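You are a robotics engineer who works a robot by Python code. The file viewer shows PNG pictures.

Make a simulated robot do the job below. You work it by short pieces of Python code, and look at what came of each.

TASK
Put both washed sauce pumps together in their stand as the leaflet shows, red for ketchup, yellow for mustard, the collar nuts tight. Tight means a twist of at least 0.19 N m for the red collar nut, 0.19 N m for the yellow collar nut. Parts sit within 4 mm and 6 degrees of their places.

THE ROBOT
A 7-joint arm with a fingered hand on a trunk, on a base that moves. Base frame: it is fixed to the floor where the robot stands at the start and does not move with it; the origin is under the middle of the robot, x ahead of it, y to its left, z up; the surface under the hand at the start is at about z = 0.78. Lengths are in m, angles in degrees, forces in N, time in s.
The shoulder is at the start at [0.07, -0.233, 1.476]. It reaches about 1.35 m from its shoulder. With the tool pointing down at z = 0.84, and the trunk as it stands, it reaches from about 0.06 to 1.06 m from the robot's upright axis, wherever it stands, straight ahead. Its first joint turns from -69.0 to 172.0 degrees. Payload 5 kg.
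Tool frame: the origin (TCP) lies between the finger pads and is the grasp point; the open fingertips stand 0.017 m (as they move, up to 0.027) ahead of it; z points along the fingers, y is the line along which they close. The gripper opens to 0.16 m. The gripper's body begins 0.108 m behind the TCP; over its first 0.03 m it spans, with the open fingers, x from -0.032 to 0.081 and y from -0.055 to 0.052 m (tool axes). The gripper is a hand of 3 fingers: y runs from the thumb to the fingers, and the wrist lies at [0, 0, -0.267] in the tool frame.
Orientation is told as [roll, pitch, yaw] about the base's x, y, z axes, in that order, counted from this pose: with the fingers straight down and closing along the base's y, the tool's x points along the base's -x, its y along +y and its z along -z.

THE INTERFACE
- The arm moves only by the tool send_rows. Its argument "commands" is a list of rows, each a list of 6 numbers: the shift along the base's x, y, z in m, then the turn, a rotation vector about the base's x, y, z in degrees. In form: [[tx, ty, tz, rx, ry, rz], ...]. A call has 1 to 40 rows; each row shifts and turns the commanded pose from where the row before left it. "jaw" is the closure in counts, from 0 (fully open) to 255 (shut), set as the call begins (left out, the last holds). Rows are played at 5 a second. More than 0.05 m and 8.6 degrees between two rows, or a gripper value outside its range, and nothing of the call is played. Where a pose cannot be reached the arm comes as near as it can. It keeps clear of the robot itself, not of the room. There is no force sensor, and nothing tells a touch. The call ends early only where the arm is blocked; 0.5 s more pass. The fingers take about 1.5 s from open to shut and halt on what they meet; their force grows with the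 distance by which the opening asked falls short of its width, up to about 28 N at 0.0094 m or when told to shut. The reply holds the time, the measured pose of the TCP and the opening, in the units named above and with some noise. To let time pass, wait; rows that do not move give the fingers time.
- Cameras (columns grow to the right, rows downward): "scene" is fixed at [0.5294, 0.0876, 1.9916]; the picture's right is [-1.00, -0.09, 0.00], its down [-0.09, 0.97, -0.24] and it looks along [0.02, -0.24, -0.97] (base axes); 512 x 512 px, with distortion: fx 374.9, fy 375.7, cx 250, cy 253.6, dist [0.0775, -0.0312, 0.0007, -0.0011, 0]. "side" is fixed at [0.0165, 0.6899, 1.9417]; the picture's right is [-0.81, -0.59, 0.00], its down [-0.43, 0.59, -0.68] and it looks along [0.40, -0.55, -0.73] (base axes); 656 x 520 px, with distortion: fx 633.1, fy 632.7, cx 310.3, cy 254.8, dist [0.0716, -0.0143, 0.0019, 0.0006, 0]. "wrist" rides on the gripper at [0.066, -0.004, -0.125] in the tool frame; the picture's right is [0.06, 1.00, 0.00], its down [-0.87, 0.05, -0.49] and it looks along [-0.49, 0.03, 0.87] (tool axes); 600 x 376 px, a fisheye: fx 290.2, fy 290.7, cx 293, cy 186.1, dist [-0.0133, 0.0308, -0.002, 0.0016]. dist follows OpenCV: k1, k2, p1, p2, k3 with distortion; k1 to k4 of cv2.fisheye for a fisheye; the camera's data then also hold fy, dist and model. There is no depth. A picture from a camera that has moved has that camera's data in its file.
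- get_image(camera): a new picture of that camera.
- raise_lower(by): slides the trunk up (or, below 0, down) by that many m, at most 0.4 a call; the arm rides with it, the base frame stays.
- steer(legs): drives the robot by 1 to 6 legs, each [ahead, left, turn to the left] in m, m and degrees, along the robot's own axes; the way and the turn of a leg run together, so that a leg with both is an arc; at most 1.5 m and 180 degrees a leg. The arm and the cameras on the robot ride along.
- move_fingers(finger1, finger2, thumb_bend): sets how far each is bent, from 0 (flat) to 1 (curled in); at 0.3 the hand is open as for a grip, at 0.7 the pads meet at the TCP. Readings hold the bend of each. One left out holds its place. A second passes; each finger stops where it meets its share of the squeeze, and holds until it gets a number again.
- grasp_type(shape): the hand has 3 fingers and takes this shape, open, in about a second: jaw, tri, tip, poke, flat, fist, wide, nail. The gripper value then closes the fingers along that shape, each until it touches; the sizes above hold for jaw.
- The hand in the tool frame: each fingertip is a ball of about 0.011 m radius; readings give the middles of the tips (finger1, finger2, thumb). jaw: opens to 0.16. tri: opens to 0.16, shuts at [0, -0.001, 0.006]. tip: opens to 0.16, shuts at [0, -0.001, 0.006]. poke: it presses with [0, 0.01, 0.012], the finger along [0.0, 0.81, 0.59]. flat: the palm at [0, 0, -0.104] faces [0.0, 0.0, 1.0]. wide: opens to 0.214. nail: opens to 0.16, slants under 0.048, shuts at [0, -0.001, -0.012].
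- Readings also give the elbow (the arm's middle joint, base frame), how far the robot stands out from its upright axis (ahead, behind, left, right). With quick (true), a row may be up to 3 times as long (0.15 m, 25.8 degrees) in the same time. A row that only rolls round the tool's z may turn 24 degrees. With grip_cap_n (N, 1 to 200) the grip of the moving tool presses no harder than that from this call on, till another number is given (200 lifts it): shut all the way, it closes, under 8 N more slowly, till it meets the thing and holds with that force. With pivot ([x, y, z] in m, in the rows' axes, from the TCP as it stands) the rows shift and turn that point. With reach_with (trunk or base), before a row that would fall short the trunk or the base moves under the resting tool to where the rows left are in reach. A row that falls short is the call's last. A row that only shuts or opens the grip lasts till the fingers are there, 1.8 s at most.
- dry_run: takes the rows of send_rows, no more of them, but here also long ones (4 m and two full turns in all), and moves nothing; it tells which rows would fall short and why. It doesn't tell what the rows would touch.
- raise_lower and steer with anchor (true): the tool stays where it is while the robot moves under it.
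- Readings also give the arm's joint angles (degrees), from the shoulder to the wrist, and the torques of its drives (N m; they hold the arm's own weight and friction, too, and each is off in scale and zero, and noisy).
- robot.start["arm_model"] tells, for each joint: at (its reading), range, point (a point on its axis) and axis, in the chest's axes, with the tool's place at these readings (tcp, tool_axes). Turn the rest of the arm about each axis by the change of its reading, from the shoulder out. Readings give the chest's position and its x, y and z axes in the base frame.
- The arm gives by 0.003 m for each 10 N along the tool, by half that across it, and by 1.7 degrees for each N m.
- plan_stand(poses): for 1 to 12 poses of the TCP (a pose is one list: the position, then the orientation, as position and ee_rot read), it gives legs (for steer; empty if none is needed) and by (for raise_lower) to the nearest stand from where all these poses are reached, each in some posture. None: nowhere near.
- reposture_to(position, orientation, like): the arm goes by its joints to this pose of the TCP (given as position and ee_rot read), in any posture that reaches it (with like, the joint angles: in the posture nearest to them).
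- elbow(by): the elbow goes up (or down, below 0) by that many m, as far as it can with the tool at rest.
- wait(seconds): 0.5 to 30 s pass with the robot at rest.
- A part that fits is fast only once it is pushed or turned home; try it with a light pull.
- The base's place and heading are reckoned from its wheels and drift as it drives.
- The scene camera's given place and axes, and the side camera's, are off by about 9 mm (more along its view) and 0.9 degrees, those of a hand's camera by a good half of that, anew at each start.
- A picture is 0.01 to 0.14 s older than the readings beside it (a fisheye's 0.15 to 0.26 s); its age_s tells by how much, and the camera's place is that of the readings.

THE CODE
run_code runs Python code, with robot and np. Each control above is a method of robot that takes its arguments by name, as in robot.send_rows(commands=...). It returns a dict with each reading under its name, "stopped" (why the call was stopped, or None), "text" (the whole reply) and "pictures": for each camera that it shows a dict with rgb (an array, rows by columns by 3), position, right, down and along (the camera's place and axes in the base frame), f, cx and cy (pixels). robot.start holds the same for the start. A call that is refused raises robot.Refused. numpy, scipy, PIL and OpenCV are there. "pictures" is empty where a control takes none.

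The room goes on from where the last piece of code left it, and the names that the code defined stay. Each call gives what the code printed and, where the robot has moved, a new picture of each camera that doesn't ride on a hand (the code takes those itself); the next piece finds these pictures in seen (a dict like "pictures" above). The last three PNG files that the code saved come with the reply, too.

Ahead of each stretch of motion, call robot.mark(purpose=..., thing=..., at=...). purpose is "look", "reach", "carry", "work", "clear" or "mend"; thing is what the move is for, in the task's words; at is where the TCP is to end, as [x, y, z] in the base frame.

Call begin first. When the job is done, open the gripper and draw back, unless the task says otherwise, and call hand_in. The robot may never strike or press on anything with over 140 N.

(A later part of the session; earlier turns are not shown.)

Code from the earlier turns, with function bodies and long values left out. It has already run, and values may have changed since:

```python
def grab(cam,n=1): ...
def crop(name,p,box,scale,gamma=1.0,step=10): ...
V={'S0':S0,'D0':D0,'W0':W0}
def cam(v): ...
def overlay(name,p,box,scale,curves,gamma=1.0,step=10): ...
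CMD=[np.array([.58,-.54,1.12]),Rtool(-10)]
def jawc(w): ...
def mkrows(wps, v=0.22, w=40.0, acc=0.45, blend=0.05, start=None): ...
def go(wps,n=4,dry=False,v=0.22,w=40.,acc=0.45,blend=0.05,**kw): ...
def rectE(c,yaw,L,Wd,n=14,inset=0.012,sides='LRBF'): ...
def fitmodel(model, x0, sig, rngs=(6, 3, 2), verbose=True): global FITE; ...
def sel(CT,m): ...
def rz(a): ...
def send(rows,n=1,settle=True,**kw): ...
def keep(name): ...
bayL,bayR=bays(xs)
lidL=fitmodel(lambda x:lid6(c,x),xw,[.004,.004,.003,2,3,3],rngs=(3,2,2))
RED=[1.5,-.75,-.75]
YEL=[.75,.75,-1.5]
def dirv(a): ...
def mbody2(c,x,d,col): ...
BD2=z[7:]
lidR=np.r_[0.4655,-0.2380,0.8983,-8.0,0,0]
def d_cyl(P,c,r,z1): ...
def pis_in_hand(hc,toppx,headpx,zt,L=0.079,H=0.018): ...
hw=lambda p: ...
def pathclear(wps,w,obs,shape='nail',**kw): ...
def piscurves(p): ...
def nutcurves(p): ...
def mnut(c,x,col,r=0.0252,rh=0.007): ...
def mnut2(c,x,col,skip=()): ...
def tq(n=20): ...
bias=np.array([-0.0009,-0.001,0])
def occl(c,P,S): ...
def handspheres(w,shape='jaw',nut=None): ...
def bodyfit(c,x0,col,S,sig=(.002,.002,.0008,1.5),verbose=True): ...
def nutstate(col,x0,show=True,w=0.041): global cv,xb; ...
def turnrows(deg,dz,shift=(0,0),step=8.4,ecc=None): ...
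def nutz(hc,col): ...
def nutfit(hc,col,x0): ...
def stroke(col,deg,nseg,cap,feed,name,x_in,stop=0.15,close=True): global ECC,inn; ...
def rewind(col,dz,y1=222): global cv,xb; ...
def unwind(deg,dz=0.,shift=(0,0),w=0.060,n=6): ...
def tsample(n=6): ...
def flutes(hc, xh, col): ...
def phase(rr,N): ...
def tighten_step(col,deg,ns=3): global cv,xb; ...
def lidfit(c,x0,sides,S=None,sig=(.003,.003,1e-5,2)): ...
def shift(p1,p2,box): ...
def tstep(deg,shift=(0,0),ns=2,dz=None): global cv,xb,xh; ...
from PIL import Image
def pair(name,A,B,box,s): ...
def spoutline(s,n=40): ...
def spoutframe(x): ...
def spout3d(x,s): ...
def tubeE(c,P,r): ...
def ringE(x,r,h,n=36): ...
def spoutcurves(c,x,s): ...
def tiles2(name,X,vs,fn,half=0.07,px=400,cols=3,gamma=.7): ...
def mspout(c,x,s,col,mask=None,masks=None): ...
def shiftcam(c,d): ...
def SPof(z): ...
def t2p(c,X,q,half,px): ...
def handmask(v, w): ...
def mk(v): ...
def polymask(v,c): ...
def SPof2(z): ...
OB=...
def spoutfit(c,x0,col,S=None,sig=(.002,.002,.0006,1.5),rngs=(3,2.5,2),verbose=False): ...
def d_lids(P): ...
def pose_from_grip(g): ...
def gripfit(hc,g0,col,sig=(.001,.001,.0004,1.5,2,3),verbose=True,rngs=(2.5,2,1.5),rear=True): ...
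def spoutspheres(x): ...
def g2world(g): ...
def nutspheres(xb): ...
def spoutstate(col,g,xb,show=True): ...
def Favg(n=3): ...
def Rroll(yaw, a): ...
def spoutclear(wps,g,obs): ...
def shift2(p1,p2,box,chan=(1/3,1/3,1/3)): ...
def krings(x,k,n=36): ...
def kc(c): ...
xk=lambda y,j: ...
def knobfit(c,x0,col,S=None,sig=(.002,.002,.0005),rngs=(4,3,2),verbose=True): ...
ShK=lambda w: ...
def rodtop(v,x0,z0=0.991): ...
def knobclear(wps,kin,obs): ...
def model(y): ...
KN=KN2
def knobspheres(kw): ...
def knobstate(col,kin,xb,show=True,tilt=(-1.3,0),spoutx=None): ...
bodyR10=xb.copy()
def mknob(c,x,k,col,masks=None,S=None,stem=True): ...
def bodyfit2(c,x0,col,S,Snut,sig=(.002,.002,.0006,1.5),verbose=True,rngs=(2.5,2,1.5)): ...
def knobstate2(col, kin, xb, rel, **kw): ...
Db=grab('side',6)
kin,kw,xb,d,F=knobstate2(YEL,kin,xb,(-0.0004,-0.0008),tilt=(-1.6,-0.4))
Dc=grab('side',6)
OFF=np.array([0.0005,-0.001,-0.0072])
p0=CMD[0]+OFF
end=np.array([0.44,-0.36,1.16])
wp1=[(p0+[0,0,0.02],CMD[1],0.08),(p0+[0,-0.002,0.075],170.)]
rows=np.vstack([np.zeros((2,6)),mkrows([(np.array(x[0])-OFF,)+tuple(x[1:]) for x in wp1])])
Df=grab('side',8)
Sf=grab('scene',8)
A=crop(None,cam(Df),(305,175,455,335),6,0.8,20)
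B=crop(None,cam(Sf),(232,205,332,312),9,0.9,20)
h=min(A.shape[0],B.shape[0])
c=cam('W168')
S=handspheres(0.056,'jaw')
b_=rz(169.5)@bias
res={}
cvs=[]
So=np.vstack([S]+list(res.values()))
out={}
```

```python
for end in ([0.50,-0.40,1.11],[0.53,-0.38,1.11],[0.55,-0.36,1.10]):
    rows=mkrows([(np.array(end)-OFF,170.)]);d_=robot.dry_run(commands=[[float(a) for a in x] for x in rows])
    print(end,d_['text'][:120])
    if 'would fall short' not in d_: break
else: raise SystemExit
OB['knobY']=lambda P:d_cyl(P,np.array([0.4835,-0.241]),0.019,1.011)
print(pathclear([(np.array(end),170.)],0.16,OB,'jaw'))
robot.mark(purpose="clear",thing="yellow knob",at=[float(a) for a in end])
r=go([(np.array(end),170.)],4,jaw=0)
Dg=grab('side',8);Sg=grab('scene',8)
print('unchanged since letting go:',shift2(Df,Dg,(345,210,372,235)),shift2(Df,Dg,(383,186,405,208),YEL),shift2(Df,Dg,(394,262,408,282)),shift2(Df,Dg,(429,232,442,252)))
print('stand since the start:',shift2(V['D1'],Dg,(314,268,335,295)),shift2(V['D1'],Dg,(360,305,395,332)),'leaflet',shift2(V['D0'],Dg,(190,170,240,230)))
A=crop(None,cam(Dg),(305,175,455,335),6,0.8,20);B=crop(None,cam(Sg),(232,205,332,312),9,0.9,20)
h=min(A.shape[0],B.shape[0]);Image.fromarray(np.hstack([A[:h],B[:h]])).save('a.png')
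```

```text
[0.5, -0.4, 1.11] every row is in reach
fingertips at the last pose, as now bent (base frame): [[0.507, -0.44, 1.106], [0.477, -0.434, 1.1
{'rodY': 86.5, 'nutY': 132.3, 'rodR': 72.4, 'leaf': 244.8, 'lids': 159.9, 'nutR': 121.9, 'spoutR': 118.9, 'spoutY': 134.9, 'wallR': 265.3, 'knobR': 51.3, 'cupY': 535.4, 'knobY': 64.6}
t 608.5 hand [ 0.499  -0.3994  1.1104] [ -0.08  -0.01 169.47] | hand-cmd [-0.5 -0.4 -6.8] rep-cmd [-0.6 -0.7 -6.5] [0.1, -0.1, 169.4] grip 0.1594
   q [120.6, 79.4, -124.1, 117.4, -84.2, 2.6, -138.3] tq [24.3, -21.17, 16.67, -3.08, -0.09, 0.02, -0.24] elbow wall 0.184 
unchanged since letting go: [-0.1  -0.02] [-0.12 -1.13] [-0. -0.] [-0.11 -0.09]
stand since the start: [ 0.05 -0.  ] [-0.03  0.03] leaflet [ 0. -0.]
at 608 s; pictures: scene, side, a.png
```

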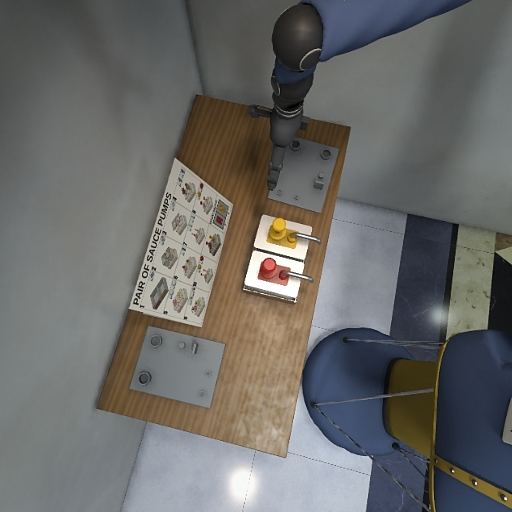

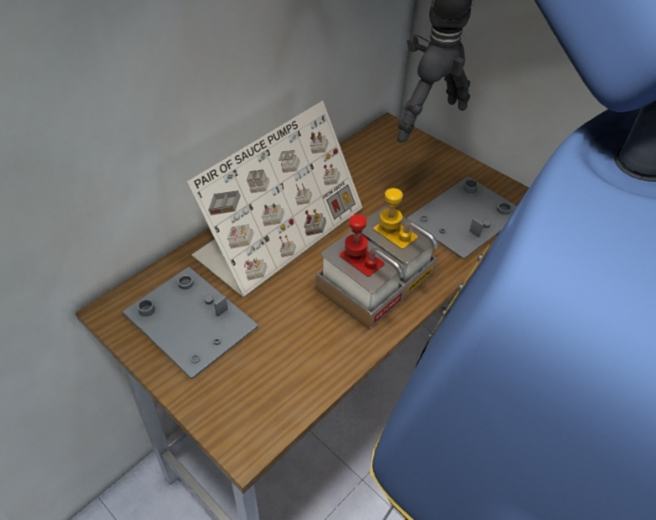

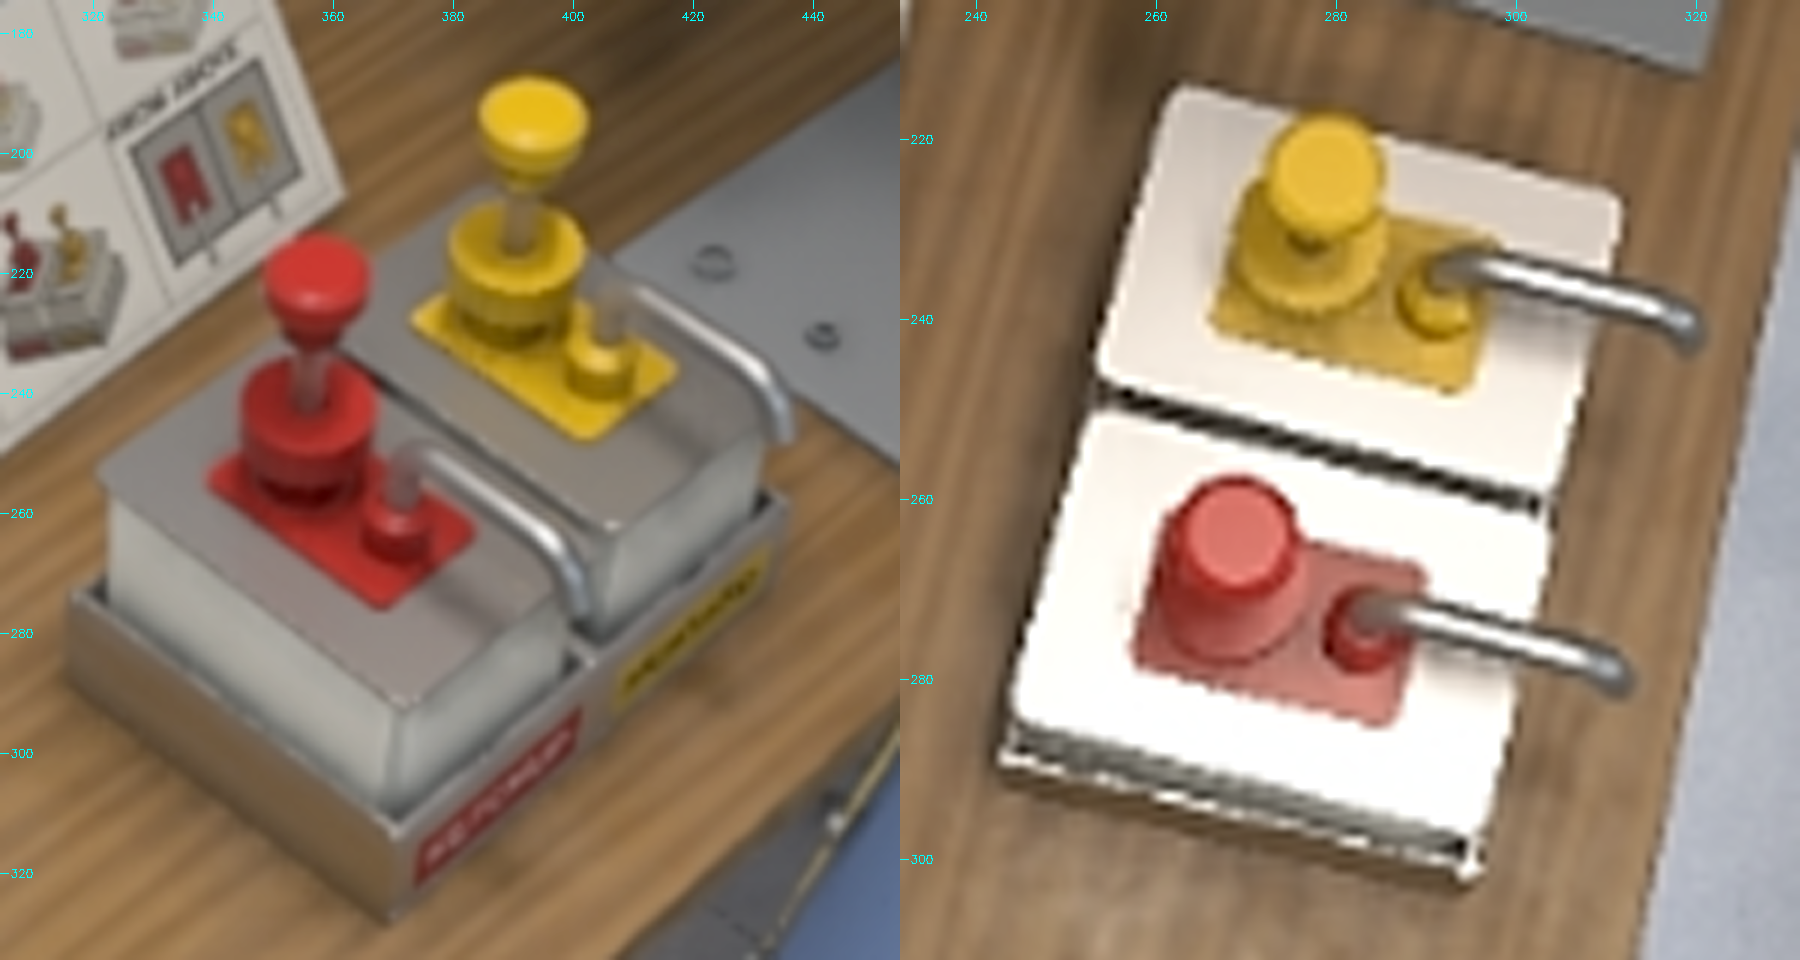

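```python
cd,cs_=cam(Dg),cam(Sg)
for nm,col,x0 in (('red',RED,[0.4995,-0.127,0.977]),('yellow',YEL,[0.484,-0.241,0.977])):
    x0=np.array(x0)
    MK=[mknob(c_,x0,KN,col) for c_ in (cd,cs_)]
    MK=[[m[0]&False,m[1]&False,m[2],m[3]&False] for m in MK]
    x=fitmodel(lambda x:sum([mknob(c_,x,KN,col,m) for c_,m in zip((cd,cs_),MK)],[]),x0,[.003,.003,.003],rngs=(2,1.5),verbose=False)
    print(nm,x.round(4));res[nm]=x
print('stem bottom of the yellow knob, shift px',shift2(Df,Dg,(386,201,398,209),YEL))
cv_=[r_[0] for x in (res['red'],res['yellow']) for r_ in krings(x,KN,16)]
overlay('a.png',cd,(335,178,420,250),11,cv_,0.8)
```

```text
red [ 0.5013 -0.1258  0.9773]
yellow [ 0.4836 -0.2398  0.978 ]
stem bottom of the yellow knob, shift px [ 0.06 -0.09]
at 608 s; pictures: a.png
```

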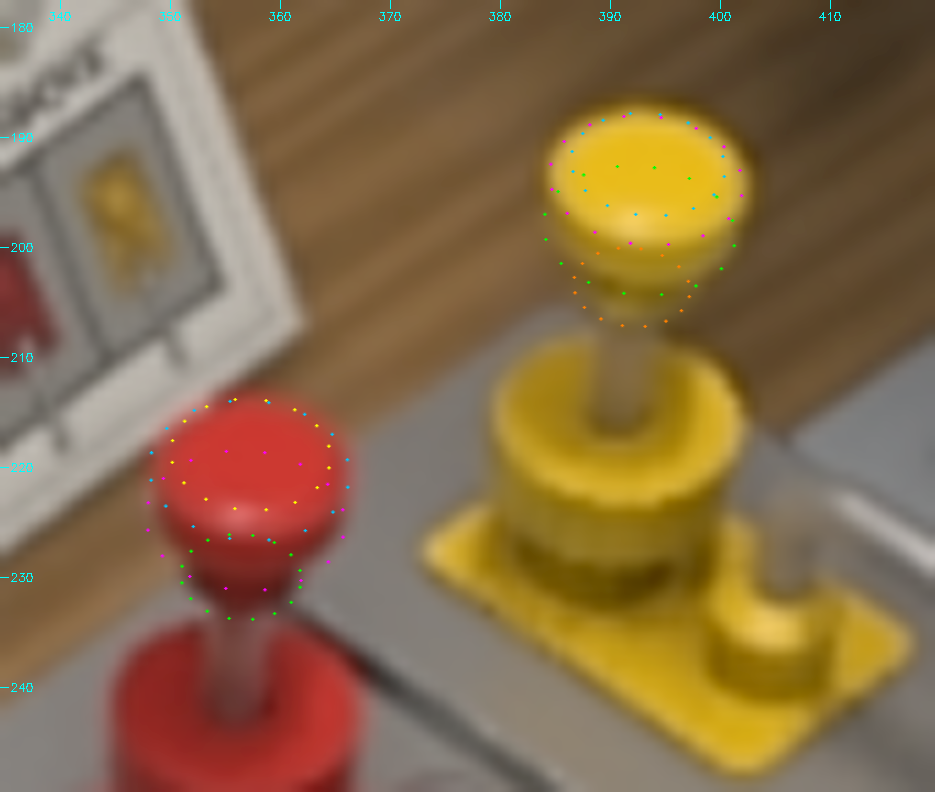

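Request:
hand_in()

```text
Handed in.
```

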